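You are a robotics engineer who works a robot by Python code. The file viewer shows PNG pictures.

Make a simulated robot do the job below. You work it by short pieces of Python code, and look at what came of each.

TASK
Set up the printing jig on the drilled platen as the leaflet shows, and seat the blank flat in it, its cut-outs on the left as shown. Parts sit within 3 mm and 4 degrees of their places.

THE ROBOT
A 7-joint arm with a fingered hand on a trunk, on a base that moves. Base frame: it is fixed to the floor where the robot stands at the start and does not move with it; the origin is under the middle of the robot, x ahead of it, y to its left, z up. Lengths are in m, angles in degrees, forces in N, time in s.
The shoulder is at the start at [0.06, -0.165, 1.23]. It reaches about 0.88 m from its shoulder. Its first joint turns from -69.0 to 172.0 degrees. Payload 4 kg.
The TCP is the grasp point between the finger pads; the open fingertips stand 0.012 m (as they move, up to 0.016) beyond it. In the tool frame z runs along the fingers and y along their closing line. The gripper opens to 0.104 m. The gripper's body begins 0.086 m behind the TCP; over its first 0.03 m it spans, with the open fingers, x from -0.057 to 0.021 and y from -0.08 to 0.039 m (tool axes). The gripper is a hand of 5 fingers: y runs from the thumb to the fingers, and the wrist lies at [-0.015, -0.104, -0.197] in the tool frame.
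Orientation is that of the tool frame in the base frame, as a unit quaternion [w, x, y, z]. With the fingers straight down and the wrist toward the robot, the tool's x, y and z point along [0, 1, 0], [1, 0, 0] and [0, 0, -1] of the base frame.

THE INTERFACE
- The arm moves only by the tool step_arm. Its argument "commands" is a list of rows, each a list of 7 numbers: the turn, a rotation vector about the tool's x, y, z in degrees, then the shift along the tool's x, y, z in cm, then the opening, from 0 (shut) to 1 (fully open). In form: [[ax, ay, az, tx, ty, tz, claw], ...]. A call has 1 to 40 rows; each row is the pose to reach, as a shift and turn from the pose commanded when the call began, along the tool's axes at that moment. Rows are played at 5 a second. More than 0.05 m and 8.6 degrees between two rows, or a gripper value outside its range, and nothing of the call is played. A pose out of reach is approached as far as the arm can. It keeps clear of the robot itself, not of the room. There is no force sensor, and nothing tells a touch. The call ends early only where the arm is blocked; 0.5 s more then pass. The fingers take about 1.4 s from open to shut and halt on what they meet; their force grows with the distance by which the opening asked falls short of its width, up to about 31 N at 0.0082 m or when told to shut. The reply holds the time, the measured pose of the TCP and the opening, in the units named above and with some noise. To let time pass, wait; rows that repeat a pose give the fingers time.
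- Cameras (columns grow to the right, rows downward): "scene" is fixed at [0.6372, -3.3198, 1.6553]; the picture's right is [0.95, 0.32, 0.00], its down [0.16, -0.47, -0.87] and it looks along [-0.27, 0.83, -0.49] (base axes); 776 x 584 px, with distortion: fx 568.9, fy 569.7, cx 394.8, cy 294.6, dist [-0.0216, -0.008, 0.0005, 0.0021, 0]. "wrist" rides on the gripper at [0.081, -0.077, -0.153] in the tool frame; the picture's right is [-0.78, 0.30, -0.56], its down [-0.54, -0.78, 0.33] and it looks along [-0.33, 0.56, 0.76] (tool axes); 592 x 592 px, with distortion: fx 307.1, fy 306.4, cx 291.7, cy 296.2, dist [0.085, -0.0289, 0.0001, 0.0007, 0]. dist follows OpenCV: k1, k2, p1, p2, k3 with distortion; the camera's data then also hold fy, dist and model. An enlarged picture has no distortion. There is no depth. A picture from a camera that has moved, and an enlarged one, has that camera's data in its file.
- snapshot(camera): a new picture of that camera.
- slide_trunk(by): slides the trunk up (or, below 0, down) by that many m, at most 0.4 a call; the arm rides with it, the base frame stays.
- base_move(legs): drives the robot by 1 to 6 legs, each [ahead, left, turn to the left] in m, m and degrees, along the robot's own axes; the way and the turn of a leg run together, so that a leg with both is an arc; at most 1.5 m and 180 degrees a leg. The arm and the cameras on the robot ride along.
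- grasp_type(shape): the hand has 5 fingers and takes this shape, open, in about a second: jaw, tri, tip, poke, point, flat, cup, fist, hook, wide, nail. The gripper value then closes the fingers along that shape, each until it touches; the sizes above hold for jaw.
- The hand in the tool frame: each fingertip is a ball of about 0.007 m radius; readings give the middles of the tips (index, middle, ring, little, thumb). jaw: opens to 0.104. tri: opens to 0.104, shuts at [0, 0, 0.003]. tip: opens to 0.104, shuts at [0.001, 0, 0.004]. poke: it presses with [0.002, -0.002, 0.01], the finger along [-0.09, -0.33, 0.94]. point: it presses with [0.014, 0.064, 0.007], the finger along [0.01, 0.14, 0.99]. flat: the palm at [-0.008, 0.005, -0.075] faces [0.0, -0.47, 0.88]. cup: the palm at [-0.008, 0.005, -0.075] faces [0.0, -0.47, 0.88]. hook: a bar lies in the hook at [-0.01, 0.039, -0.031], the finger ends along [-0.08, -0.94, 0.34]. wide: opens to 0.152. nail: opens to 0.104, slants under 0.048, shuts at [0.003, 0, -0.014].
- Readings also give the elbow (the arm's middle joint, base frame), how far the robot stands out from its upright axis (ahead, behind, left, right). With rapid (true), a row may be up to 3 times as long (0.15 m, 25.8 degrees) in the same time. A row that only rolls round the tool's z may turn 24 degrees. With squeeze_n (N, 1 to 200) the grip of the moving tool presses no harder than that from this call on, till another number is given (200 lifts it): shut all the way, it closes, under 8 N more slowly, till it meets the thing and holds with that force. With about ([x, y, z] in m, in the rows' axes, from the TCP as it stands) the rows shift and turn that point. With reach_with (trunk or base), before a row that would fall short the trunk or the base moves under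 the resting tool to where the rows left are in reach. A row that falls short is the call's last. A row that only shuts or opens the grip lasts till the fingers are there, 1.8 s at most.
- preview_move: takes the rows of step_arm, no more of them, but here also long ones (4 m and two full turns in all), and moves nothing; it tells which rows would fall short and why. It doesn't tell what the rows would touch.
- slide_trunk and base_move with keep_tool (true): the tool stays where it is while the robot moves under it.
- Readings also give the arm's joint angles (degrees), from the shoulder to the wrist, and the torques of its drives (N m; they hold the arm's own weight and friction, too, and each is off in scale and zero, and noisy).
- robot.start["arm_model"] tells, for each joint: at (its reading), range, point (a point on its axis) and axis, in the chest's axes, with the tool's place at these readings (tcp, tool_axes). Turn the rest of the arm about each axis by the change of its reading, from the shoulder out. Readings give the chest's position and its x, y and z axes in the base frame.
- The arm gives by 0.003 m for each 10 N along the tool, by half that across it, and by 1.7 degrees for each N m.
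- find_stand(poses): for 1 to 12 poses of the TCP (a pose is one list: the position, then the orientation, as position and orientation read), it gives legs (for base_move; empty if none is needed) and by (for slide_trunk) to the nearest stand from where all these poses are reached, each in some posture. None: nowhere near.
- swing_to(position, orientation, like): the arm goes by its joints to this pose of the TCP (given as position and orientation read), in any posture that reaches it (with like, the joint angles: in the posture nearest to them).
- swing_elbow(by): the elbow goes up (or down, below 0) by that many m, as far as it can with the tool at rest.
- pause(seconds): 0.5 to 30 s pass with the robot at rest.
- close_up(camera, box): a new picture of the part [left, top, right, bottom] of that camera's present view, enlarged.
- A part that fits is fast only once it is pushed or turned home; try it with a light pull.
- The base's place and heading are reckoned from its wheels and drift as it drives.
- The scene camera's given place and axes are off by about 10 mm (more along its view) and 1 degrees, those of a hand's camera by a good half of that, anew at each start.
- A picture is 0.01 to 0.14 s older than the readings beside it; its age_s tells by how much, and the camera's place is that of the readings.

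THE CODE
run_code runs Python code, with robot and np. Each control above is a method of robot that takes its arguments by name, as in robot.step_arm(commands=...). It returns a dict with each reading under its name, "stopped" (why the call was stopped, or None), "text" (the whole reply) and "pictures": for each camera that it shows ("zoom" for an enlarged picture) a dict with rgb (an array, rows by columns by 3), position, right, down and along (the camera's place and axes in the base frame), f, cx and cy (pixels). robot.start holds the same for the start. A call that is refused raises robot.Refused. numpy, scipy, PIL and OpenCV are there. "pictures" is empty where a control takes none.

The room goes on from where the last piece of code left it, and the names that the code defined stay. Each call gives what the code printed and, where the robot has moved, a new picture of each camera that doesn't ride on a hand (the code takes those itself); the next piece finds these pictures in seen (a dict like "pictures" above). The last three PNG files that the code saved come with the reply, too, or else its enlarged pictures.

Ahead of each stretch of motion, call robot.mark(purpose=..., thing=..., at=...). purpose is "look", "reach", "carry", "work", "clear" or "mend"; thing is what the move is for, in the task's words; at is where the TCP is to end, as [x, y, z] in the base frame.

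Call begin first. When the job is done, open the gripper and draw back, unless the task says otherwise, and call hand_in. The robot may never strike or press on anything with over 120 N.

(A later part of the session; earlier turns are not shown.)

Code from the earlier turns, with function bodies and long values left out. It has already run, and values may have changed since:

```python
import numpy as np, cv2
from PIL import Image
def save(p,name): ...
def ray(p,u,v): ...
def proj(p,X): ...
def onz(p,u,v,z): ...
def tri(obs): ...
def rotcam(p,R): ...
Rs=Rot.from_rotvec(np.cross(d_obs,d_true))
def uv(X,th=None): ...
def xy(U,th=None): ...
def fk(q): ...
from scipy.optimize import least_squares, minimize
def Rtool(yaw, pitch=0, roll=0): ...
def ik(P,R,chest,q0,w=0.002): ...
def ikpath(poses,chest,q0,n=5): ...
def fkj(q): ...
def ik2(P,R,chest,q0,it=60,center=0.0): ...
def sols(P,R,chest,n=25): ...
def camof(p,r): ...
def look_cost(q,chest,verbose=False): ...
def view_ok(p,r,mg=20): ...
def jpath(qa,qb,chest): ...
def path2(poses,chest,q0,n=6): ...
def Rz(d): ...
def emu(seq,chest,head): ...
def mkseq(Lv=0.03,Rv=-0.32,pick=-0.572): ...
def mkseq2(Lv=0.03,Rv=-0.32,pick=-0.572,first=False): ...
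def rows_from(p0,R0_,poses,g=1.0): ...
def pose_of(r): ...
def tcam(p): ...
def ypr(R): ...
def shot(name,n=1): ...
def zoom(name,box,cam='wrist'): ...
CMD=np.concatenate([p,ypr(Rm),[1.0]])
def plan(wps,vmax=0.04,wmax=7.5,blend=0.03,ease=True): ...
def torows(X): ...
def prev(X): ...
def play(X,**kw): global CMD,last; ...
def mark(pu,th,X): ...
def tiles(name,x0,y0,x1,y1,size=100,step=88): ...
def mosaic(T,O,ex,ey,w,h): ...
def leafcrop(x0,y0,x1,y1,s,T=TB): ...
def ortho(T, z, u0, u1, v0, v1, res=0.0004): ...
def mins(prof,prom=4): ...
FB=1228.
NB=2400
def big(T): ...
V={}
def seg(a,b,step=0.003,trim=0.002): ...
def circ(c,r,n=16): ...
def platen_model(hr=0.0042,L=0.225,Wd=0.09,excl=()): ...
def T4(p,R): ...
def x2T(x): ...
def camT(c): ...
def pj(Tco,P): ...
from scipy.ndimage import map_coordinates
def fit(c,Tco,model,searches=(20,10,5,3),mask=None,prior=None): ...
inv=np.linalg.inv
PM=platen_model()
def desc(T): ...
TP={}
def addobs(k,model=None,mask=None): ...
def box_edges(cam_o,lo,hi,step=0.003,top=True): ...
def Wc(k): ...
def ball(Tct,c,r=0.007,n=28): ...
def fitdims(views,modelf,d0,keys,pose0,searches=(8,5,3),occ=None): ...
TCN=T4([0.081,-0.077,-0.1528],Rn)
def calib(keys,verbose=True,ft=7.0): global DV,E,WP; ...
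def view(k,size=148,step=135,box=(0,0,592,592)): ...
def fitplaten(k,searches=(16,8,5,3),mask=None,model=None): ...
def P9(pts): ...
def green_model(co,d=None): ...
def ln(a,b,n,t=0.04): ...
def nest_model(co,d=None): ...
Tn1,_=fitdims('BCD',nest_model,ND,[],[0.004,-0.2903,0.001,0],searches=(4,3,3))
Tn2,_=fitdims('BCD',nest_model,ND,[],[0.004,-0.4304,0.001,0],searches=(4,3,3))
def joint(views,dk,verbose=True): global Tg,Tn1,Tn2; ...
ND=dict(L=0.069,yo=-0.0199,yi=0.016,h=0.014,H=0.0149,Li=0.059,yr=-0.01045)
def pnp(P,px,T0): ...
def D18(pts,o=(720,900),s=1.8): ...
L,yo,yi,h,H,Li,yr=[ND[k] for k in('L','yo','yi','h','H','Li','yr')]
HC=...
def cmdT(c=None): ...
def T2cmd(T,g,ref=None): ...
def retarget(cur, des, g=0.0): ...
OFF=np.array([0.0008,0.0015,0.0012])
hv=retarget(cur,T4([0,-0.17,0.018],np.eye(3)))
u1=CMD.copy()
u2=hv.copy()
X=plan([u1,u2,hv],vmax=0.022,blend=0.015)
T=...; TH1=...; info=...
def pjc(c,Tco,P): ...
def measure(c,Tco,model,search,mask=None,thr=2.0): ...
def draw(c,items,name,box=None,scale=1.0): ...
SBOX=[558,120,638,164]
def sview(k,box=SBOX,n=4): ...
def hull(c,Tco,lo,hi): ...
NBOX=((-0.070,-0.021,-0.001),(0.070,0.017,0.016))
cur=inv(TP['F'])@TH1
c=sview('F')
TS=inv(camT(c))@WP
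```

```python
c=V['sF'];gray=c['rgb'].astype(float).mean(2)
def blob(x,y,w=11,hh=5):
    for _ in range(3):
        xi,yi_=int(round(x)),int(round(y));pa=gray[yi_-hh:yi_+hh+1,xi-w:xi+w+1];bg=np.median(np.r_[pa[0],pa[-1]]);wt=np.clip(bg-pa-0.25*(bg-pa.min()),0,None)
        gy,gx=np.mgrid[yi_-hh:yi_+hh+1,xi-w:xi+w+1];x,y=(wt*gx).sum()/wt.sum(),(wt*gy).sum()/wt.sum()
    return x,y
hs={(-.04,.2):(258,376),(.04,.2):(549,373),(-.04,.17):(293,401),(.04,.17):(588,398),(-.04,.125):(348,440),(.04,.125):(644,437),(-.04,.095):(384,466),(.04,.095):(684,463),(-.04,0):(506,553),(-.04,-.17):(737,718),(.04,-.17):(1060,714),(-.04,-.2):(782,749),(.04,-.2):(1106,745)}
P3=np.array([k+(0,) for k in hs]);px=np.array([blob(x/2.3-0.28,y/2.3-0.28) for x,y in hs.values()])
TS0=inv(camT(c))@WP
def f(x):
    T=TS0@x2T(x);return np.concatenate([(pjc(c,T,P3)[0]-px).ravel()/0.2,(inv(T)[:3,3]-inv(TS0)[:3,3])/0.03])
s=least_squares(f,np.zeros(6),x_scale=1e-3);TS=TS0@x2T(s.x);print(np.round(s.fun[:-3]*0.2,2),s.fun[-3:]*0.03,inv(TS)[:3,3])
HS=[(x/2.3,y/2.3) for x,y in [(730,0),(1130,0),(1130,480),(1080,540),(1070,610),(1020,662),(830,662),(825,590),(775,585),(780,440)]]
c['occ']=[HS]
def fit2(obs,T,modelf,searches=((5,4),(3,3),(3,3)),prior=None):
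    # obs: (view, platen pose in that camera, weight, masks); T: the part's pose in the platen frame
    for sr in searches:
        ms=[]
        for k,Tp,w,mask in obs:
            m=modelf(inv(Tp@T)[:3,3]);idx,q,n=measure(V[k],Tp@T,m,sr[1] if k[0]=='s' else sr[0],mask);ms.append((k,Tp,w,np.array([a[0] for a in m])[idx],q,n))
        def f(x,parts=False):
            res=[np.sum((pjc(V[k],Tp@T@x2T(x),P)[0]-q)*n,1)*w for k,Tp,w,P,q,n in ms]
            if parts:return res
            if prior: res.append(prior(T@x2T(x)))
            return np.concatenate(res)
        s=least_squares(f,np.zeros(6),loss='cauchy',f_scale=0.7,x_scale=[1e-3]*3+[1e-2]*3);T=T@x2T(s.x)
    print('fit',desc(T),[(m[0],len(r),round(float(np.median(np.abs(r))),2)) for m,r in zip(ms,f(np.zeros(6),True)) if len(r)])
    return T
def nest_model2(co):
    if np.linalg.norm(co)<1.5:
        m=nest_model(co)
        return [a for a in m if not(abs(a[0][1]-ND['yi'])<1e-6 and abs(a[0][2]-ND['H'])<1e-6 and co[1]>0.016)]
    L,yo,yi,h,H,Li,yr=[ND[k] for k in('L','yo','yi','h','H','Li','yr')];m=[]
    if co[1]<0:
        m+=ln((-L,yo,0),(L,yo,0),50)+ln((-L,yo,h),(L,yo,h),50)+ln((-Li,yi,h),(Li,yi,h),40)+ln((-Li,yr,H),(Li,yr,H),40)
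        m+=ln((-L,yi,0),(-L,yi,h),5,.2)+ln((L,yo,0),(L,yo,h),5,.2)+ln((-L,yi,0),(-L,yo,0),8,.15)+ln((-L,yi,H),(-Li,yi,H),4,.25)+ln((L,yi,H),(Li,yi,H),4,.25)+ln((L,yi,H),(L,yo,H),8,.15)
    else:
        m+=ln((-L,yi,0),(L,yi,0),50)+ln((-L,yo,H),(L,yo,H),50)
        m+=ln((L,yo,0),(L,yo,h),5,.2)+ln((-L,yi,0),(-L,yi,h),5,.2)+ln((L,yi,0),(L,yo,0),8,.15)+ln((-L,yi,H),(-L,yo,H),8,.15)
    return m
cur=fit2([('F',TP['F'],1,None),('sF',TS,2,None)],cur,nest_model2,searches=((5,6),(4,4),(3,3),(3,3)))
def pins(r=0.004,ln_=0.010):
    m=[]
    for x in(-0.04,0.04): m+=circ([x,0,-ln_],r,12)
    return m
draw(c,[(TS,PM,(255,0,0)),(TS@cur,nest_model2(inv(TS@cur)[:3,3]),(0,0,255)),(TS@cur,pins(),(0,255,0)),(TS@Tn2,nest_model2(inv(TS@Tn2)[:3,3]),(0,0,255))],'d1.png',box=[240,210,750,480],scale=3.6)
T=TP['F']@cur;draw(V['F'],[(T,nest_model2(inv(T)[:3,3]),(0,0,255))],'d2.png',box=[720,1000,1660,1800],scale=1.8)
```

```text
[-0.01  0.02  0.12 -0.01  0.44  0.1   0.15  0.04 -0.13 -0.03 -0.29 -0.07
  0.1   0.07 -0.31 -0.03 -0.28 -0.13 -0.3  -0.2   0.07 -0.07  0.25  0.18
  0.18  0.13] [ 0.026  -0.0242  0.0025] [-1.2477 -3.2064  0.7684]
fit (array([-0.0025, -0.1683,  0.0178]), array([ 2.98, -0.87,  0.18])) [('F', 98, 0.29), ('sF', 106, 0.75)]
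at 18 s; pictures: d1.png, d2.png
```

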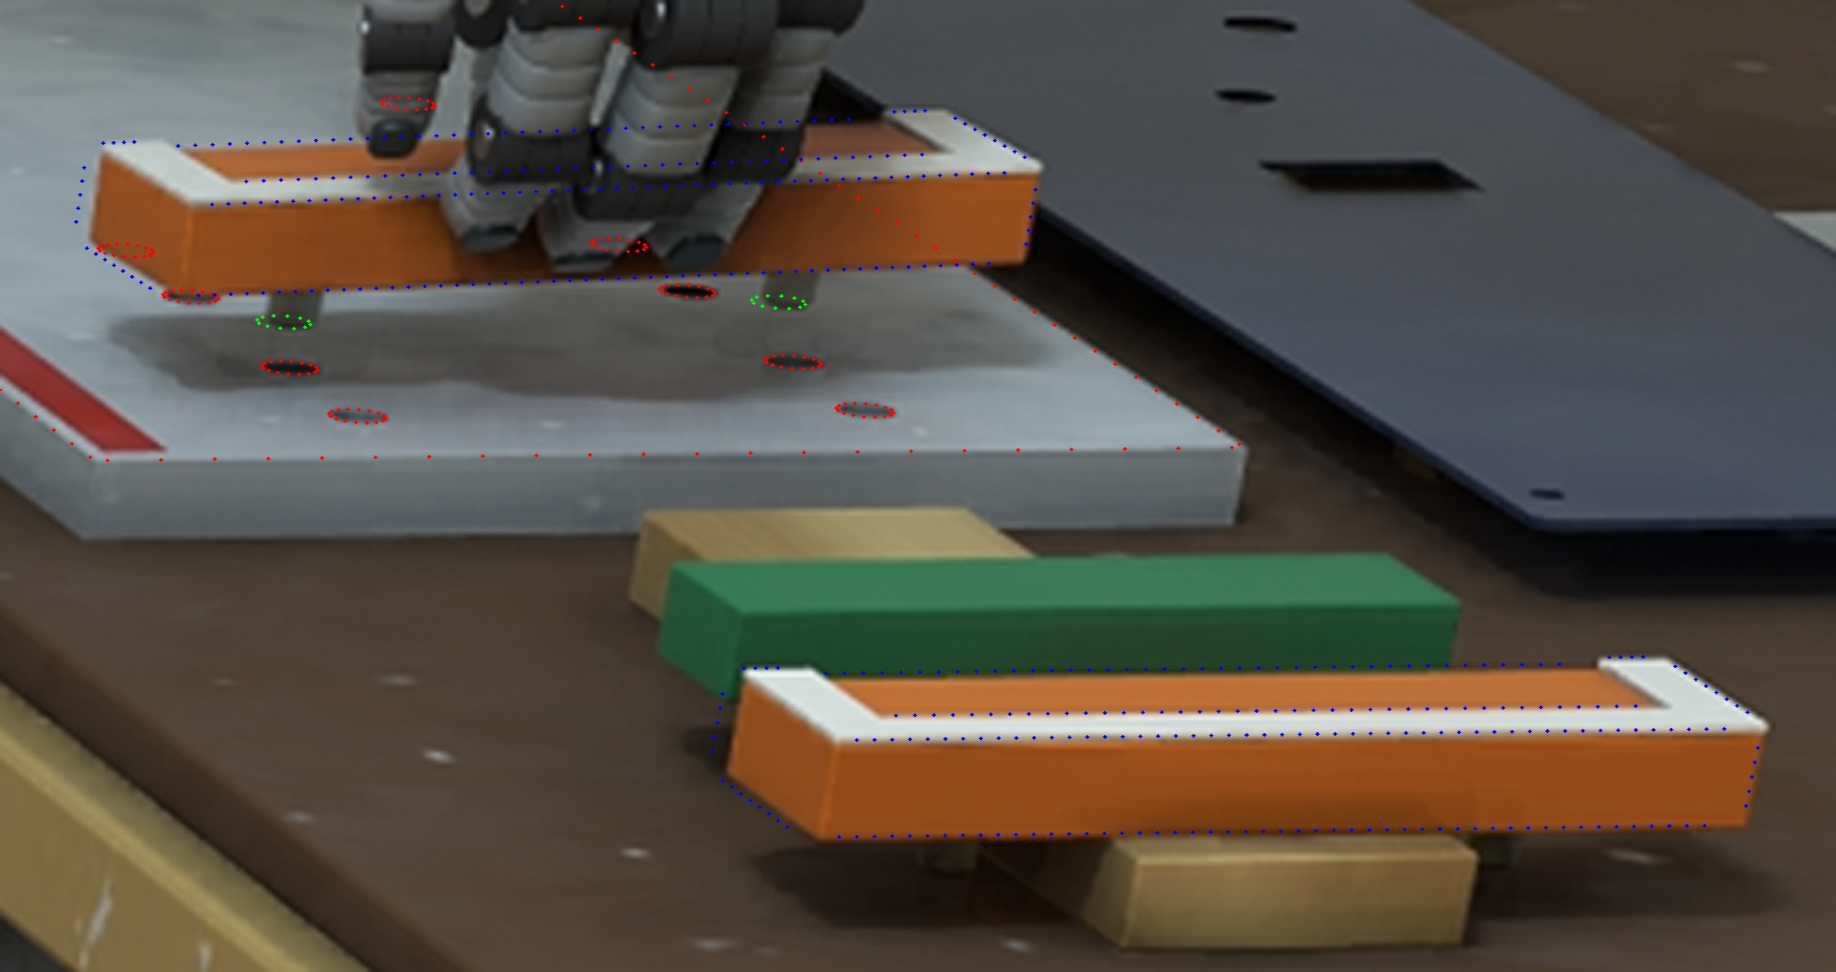

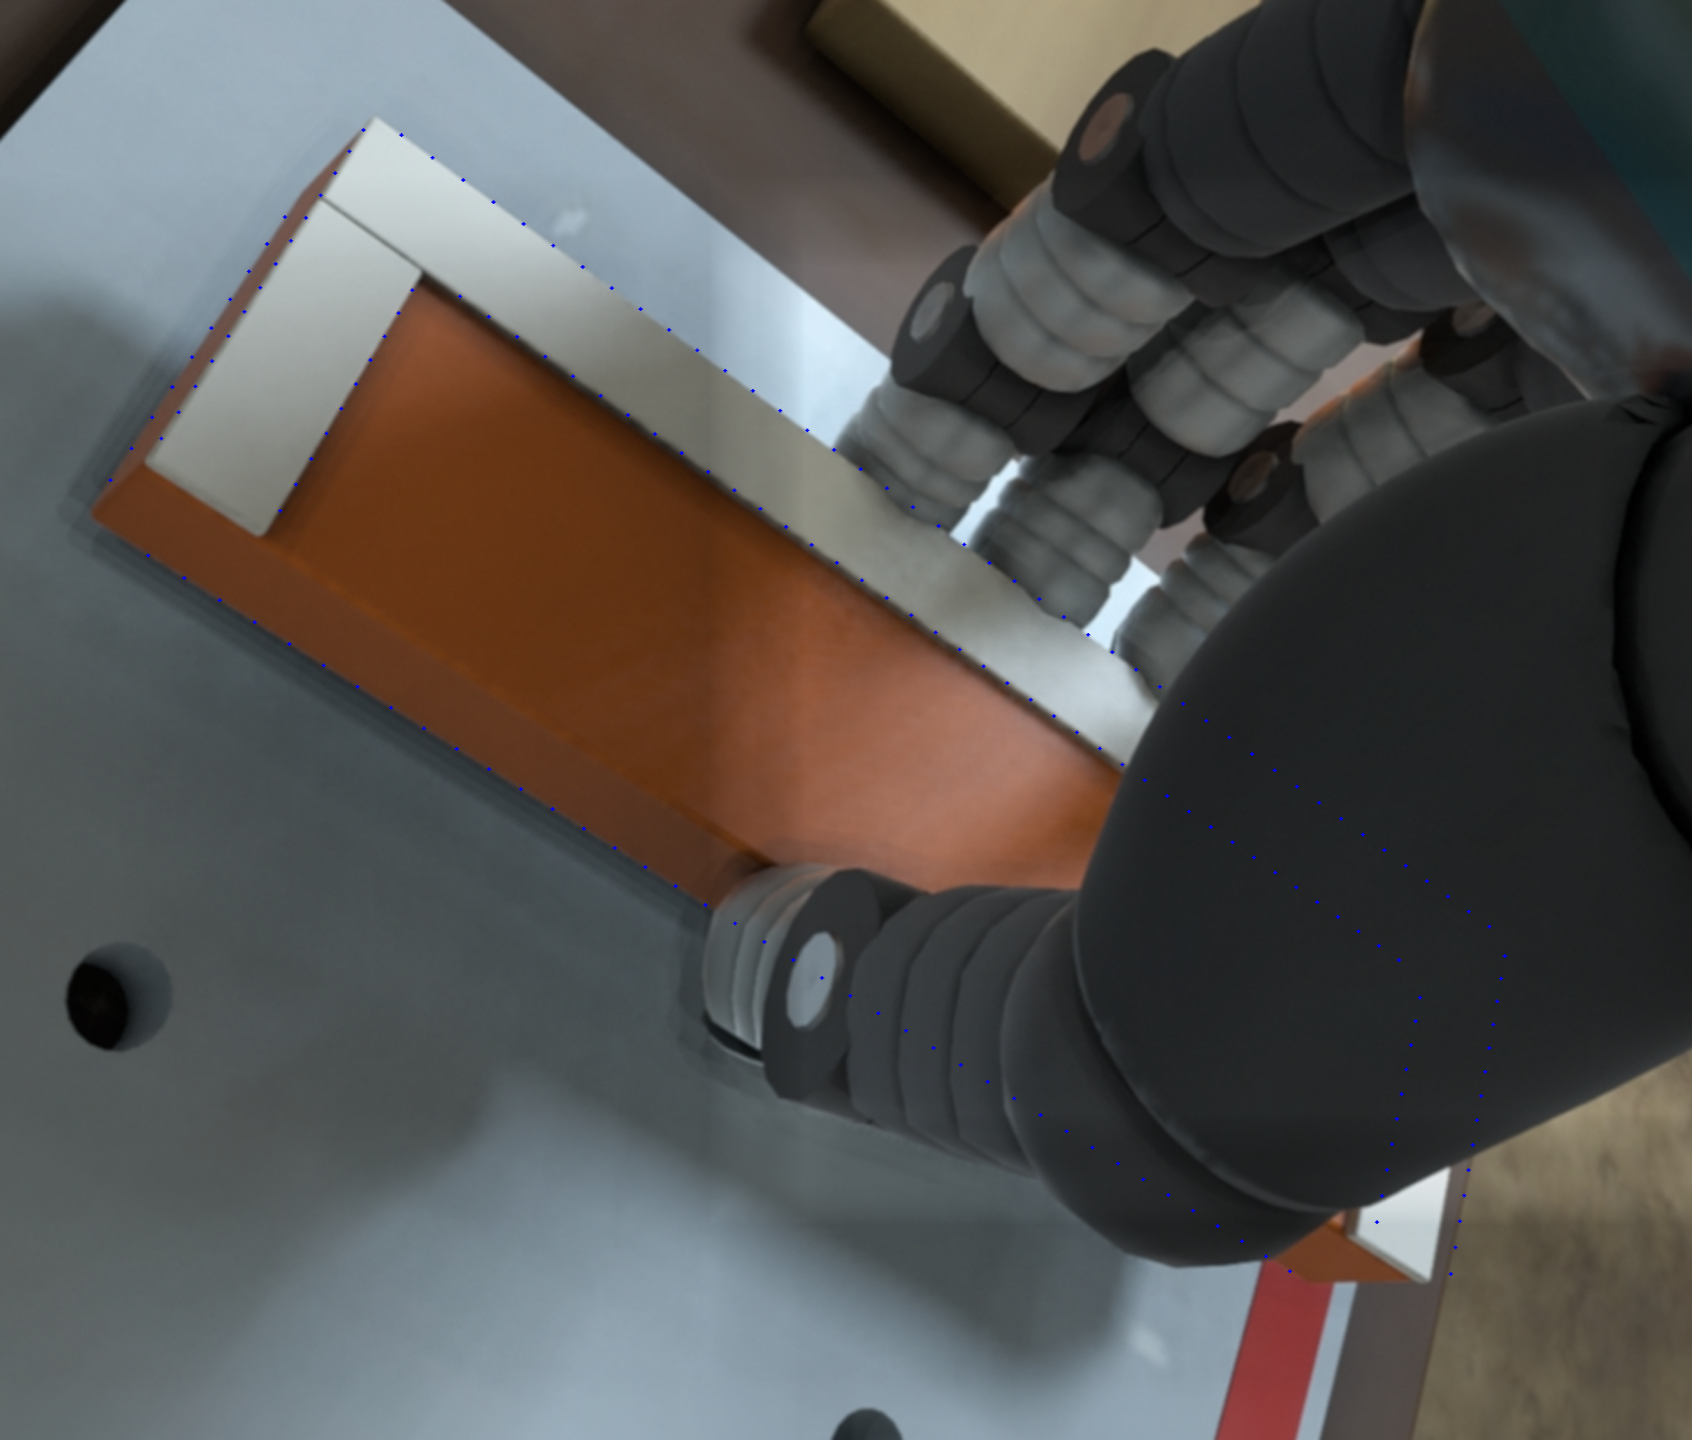

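```python
ND.update(L=0.06765,Li=0.05765)
cur=cur@T4([0.00135,0,0],np.eye(3))
def fit3(obs,T,modelf,D,keys,searches=((4,4),(3,3))):
    for sr in searches:
        ms=[]
        for k,Tp,w,mask in obs:
            co=inv(Tp@T)[:3,3];idx,q,n=measure(V[k],Tp@T,modelf(co),sr[1] if k[0]=='s' else sr[0],mask);ms.append((k,Tp,w,co,idx,q,n))
        d0=np.array([D[k] for k in keys])
        def f(x,parts=False):
            D.update(zip(keys,d0+x[6:]))
            res=[np.sum((pjc(V[k],Tp@T@x2T(x),np.array([a[0] for a in modelf(co)])[idx])[0]-q)*n,1)*w for k,Tp,w,co,idx,q,n in ms]
            if parts:return res
            return np.concatenate(res+[x[6:]/0.001])
        s=least_squares(f,np.zeros(6+len(keys)),loss='cauchy',f_scale=0.7,x_scale=[1e-3]*3+[1e-2]*3+[1e-3]*len(keys));rr=f(s.x,True);T=T@x2T(s.x)
    print('fit',desc(T),{k:round(float(v)*1e3,2) for k,v in D.items()},[(m[0],len(r),round(float(np.median(np.abs(r))),2)) for m,r in zip(ms,rr) if len(r)])
    return T
obs=[('F',TP['F'],1,None),('sF',TS,2,None)]
cur=fit2(obs,cur,nest_model2,searches=((5,4),(3,3)))
ND0=dict(ND);cur2=fit3(obs,cur,nest_model2,ND,['L','Li','yo','yr','h','H'])
draw(c,[(TS@cur2,nest_model2(inv(TS@cur2)[:3,3]),(0,0,255)),(TS@cur2,pins(),(0,255,0))],'d1.png',box=[250,225,550,335],scale=6)
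T=TP['F']@cur2;draw(V['F'],[(T,nest_model2(inv(T)[:3,3]),(0,0,255))],'d2.png',box=[720,1000,1660,1800],scale=1.8)
```

```text
fit (array([-0.0012, -0.1682,  0.0178]), array([ 2.96, -0.92,  0.3 ])) [('F', 97, 0.26), ('sF', 110, 0.68)]
fit (array([-0.0013, -0.1685,  0.0174]), array([ 2.97, -0.9 , -0.38])) {'L': 67.75, 'yo': -19.47, 'yi': 16.0, 'h': 14.09, 'H': 15.48, 'Li': 57.9, 'yr': -10.16} [('F', 98, 0.17), ('sF', 108, 0.48)]
at 18 s; pictures: d1.png, d2.png
```

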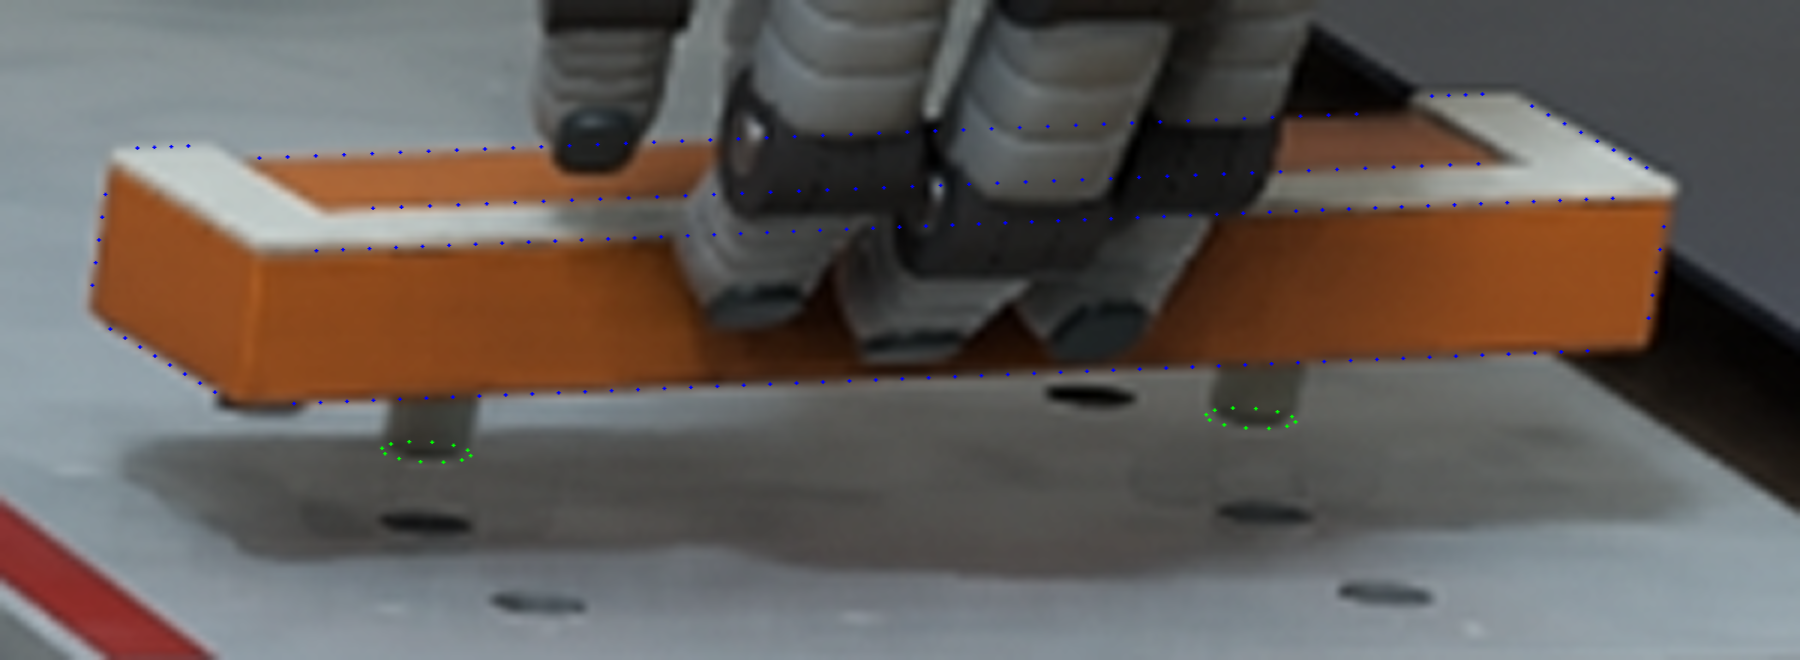

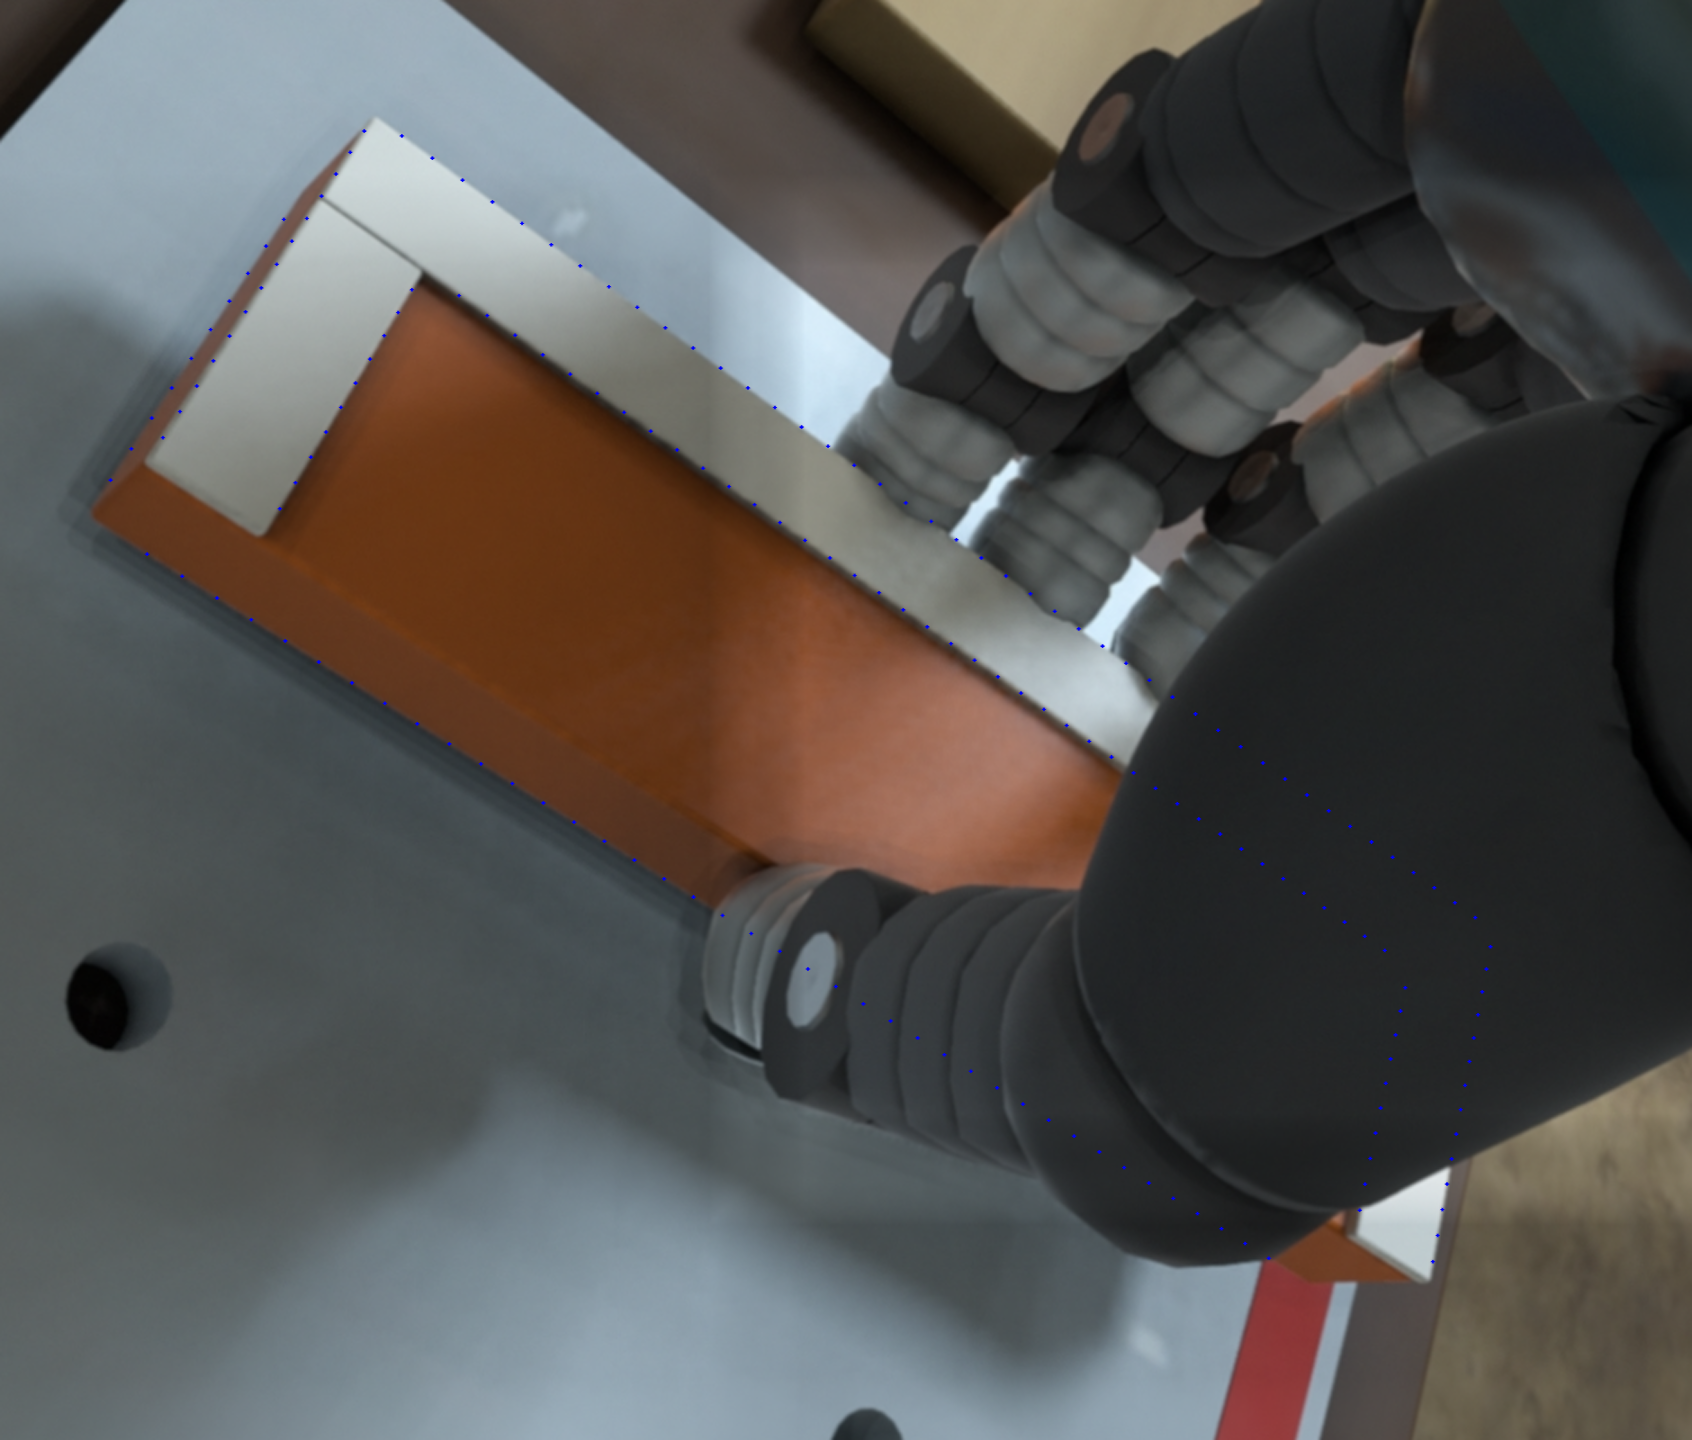

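```python
ND=dict(L=0.0677,yo=-0.020,yi=0.0156,h=0.0141,H=0.0153,Li=0.0578,yr=-0.0106)
NBOX=((-0.069,-0.021,-0.001),(0.069,0.017,0.016))
cur=fit2(obs,cur2,nest_model2,searches=((3,3),(3,3)));TH1=TP['F']@cur
def hand_scene(c,Tt):
    # outline of the fingers in the scene zoom, from the tool's pose in the platen frame
    return hull(c,TS@Tt,(-0.052,-0.036,-0.12),(0.016,0.040,0.011))
def meas(k,Th,modelf,box,occ,scene=True,searches=((10,6),(5,4),(3,3)),extra=None,prior=None):
    view(k);V[k]['occ']=[occ] if occ is not None else []
    msk=[hull(V[k],Th,*box)]+(extra(k) if extra else [])
    fitplaten(k,mask=msk);addobs(k,mask=msk)
    ob=[(k,TP[k],1,None)]
    if scene:
        c=sview(k);c['occ']=[hand_scene(c,inv(TCN@E@TP[k]))];ob.append(('s'+k,TS,2,None))
    cur=fit2(ob,inv(TP[k])@Th,modelf,searches=searches,prior=prior)
    print('   in tool',desc(TCN@E@TP[k]@cur),'tool in platen',desc(inv(TCN@E@TP[k]))[0])
    return cur,TP[k]@cur
hv=retarget(cur,T4([0,-0.17,0.0125],np.eye(3)));print(hv-CMD)
r=play(plan([hv],vmax=0.004,wmax=2,ease=False));print(r['fingertips'])
cur,TH1=meas('G',TH1,nest_model2,NBOX,HC)
draw(V['sG'],[(TS@cur,nest_model2(inv(TS@cur)[:3,3]),(0,0,255))],'d1.png',box=[250,225,550,335],scale=6)
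```

```text
fit (array([-0.0013, -0.168 ,  0.0175]), array([ 2.97, -0.91, -0.09])) [('F', 98, 0.2), ('sF', 109, 0.34)]
[ 0.0013 -0.0022 -0.0051 -2.9712  0.1192 -0.9027  0.    ]
stopped None | pos [ 0.6095 -0.3063  0.9105] err mm [-1.1  1.8  0.3] ang err [-0.16 -0.07  0.1 ] w 0.0237 
 q [68.0, 27.0, -116.5, 106.0, -122.0, 100.2, -0.7] tau [14.09, 0.52, 3.73, 3.13, -0.11, 0.7, -0.09] chest z 1.3897
[[0.0057, 0.0213, 0.004], [-0.0103, 0.021, 0.0037], [-0.0272, 0.0194, 0.0018], [-0.0432, 0.0165, -0.0114], [0.0005, -0.0243, 0.0034]]
G platen {'n': 105, 'mad': 0.15646074331460577, 'inl': 104} (array([ 0.6085, -0.1338,  0.8836]), array([-0.03,  0.1 ,  0.09]))
fit (array([-0.0007, -0.1697,  0.0123]), array([ 0.03, -0.21,  0.2 ])) [('G', 98, 0.15), ('sG', 73, 0.3)]
   in tool (array([-0.0029, -0.0041,  0.0141]), array([   1.97,    0.89, -179.86])) tool in platen [ 0.0025 -0.1737  0.0264]
at 19 s; pictures: scene, d1.png
```

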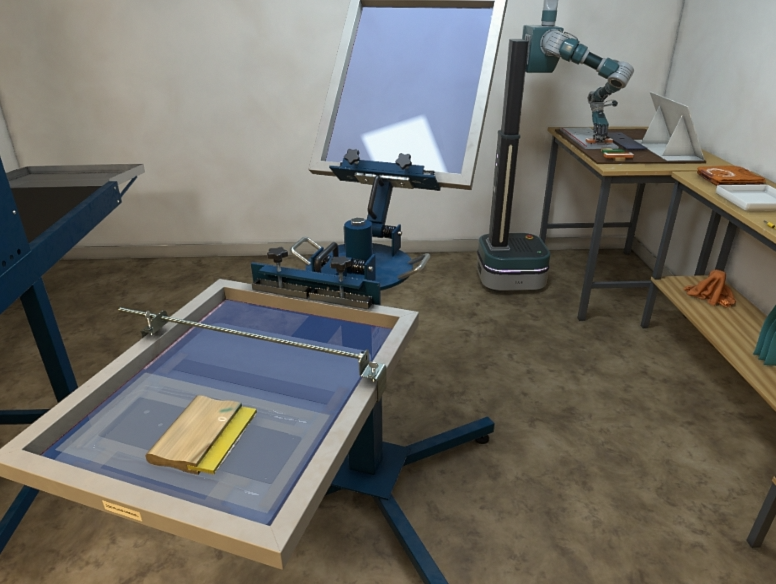

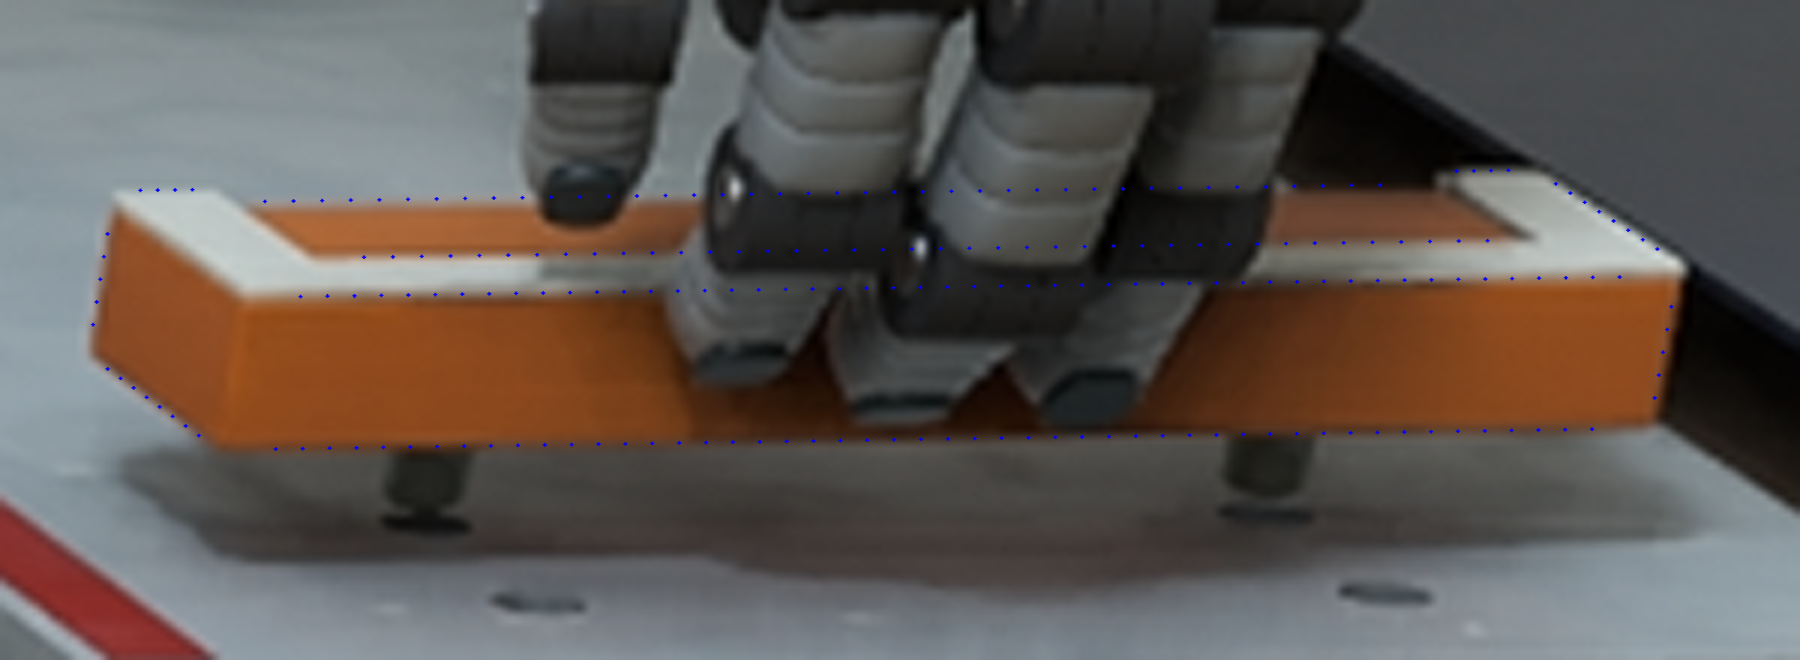

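```python
mark('work','orange nest (right end of the jig)',CMD-np.array([0,0,0.0125,0,0,0,0]))
a=retarget(cur,T4([0,-0.17,0.0105],np.eye(3)));b=retarget(cur,T4([0,-0.17,0.0055],np.eye(3)))
r=play(np.array([a,(a+b)/2,b]));print(r['fingertips'])
cur,TH1=meas('H',TH1,nest_model2,NBOX,HC)
draw(V['sH'],[(TS@cur,nest_model2(inv(TS@cur)[:3,3]),(0,0,255))],'d1.png',box=[250,225,550,335],scale=6)
```

```text
stopped None | pos [ 0.611  -0.3064  0.9053] err mm [-0.2  2.   1.9] ang err [-0.13  0.12  0.32] w 0.0237 
 q [67.5, 26.7, -116.7, 104.8, -122.4, 99.5, -1.0] tau [14.2, -0.41, 3.7, 2.38, -0.23, 0.72, 0.0] chest z 1.3897
[[0.0057, 0.0213, 0.004], [-0.0103, 0.021, 0.0037], [-0.0272, 0.0194, 0.0018], [-0.0432, 0.0165, -0.0114], [0.0005, -0.0243, 0.0034]]
H platen {'n': 103, 'mad': 0.14506662529426828, 'inl': 102} (array([ 0.6084, -0.1335,  0.8848]), array([-0.15,  0.14,  0.04]))
fit (array([ 0.0005, -0.1698,  0.0062]), array([ 0.27,  0.24, -0.26])) [('H', 98, 0.19), ('sH', 73, 0.31)]
   in tool (array([-0.0032, -0.004 ,  0.0142]), array([  1.72,   0.4 , 179.69])) tool in platen [ 0.004  -0.1737  0.0204]
at 20 s; pictures: scene, d1.png
```

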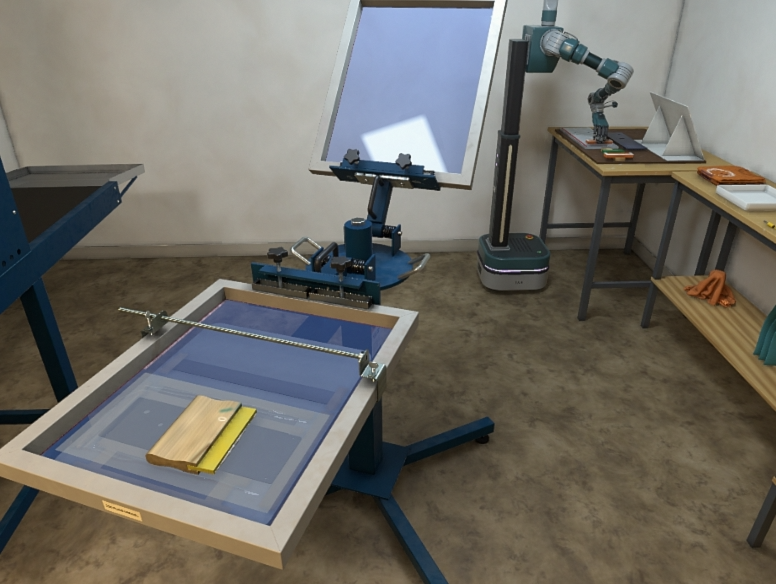

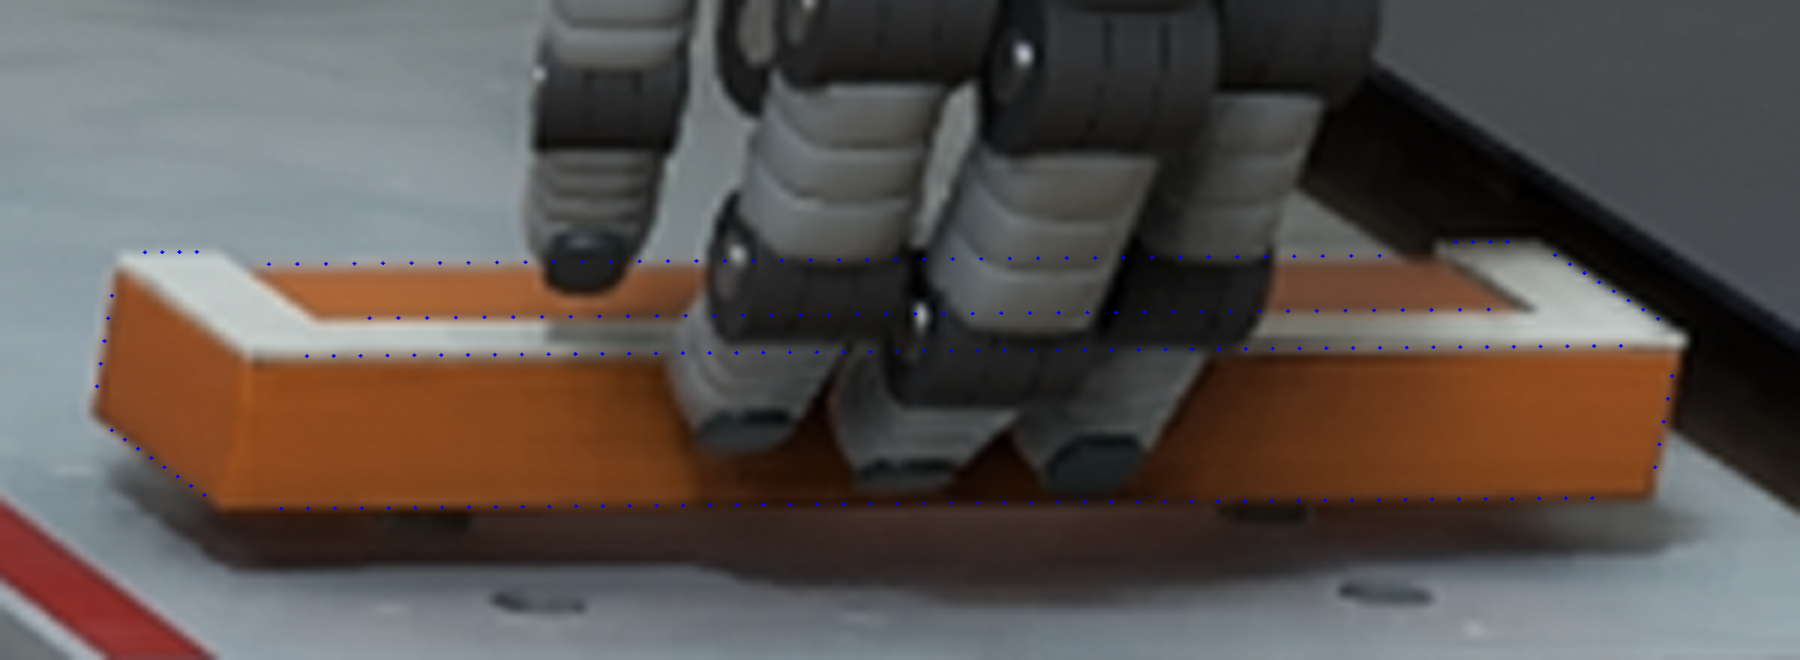

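```python
b=CMD.copy();b[0]-=0.0003;b[2]-=0.0092
r=play(np.array([CMD+(b-CMD)*s for s in(0.35,0.7,1.0)]));print(r['fingertips'])
cur,TH1=meas('I',TH1,nest_model2,NBOX,HC,searches=((20,6),(10,6),(5,4),(3,3)))
draw(V['sI'],[(TS@cur,nest_model2(inv(TS@cur)[:3,3]),(0,0,255))],'d1.png',box=[250,225,550,335],scale=6)
```

```text
stopped None | pos [ 0.6111 -0.306   0.8982] err mm [0.2 2.4 4. ] ang err [-0.24  0.2   0.45] w 0.0237 
 q [66.9, 26.3, -117.0, 103.8, -122.9, 98.9, -1.2] tau [11.88, -0.1, 2.55, 2.13, -0.12, 0.09, -0.2] chest z 1.3889
[[0.0057, 0.0213, 0.004], [-0.0103, 0.021, 0.0037], [-0.0272, 0.0194, 0.0018], [-0.0432, 0.0165, -0.0114], [0.0005, -0.0243, 0.0034]]
I platen {'n': 110, 'mad': 0.17037962513814026, 'inl': 110} (array([ 0.6091, -0.1332,  0.8831]), array([-0.13,  0.16,  0.05]))
fit (array([ 0.0005, -0.1697,  0.0001]), array([ 0.29, -0.06,  0.17])) [('I', 96, 0.22), ('sI', 72, 0.46)]
   in tool (array([-0.0032, -0.0039,  0.0141]), array([   1.7 ,    0.63, -179.9 ])) tool in platen [ 0.004  -0.1734  0.0142]
at 21 s; pictures: scene, d1.png
```

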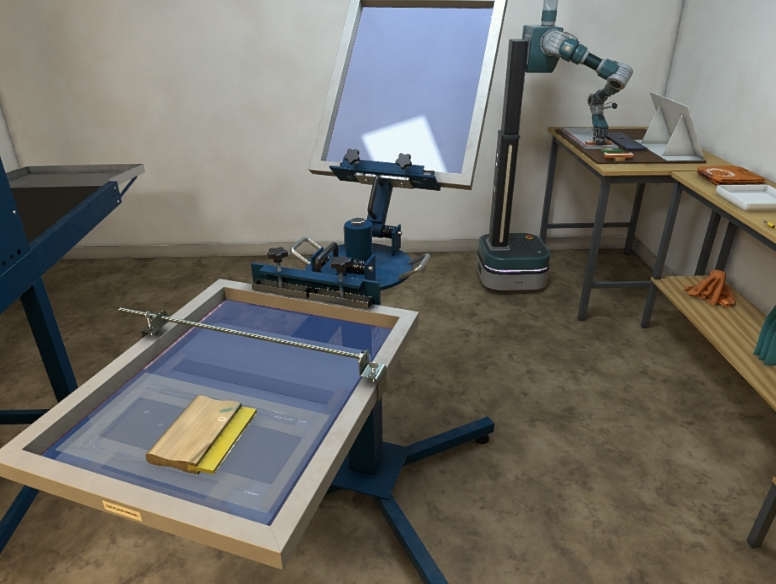

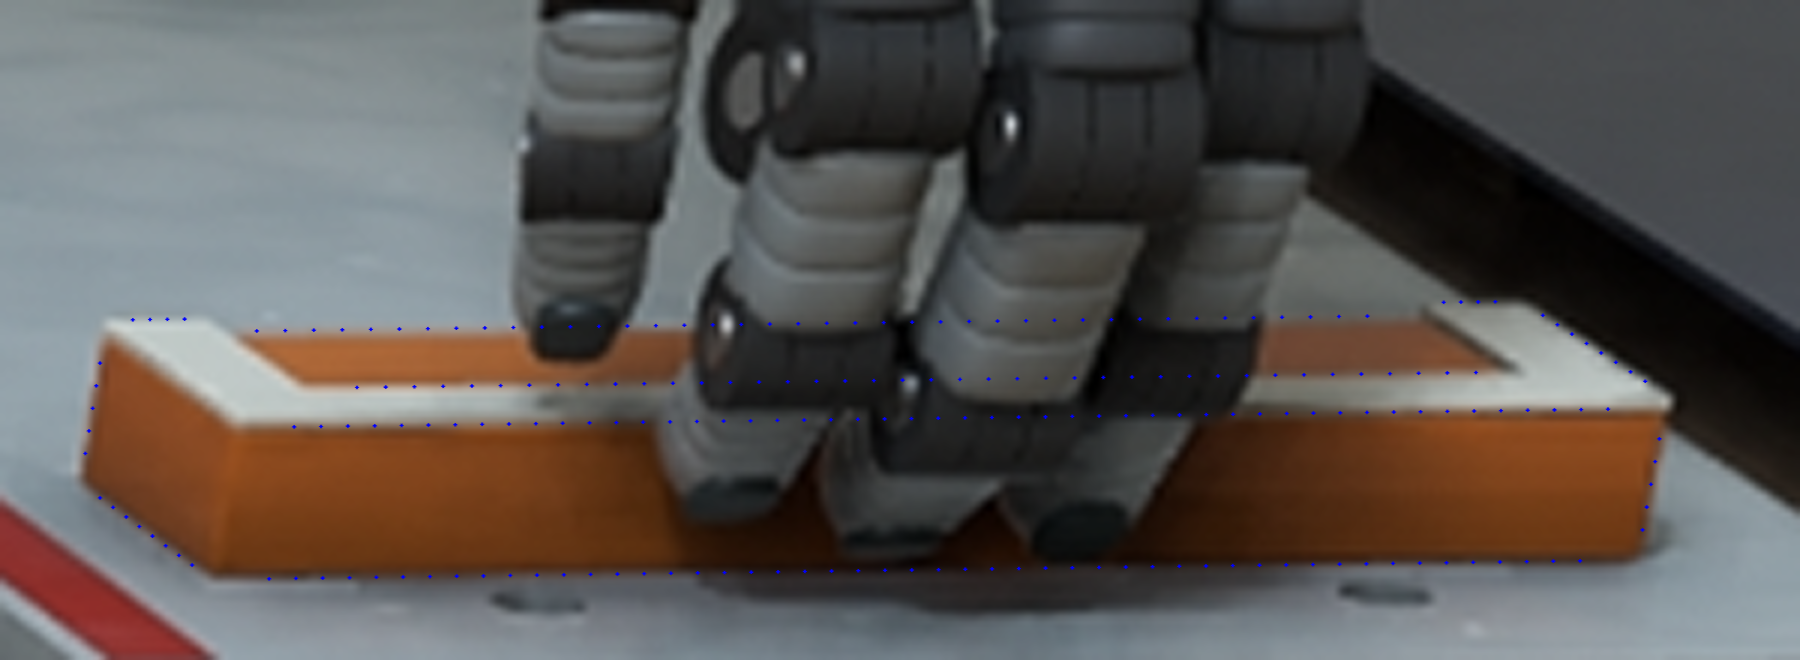

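```python
b=CMD.copy();b[2]+=0.0048
r=play(np.array([CMD+(b-CMD)*s for s in(0.6,1.0)]));print(r['fingertips'])
cur,TH1=meas('J',TH1,nest_model2,NBOX,HC,searches=((12,6),(5,4),(3,3)))
draw(V['sJ'],[(TS@cur,nest_model2(inv(TS@cur)[:3,3]),(0,0,255))],'d1.png',box=[250,225,550,335],scale=6)
```

```text
stopped None | pos [ 0.6113 -0.3069  0.8994] err mm [0.3 1.5 0.4] ang err [-0.02  0.23  0.34] w 0.0237 
 q [67.0, 26.5, -116.9, 104.1, -122.8, 98.9, -1.1] tau [14.94, 0.76, 3.93, 2.84, -0.18, 1.15, 0.02] chest z 1.3888
[[0.0057, 0.0213, 0.004], [-0.0106, 0.0203, 0.0031], [-0.0272, 0.0194, 0.0018], [-0.0432, 0.0165, -0.0114], [0.0005, -0.0243, 0.0034]]
J platen {'n': 108, 'mad': 0.14883035840815853, 'inl': 108} (array([ 0.608 , -0.1341,  0.8837]), array([-0.04,  0.12, -0.04]))
fit (array([ 0.0005, -0.1701,  0.0006]), array([ 0.05, -0.32,  0.46])) [('J', 98, 0.21), ('sJ', 72, 0.49)]
   in tool (array([-0.0031, -0.004 ,  0.0146]), array([   1.93,    0.97, -179.66])) tool in platen [ 0.0039 -0.174   0.0152]
at 22 s; pictures: scene, d1.png
```

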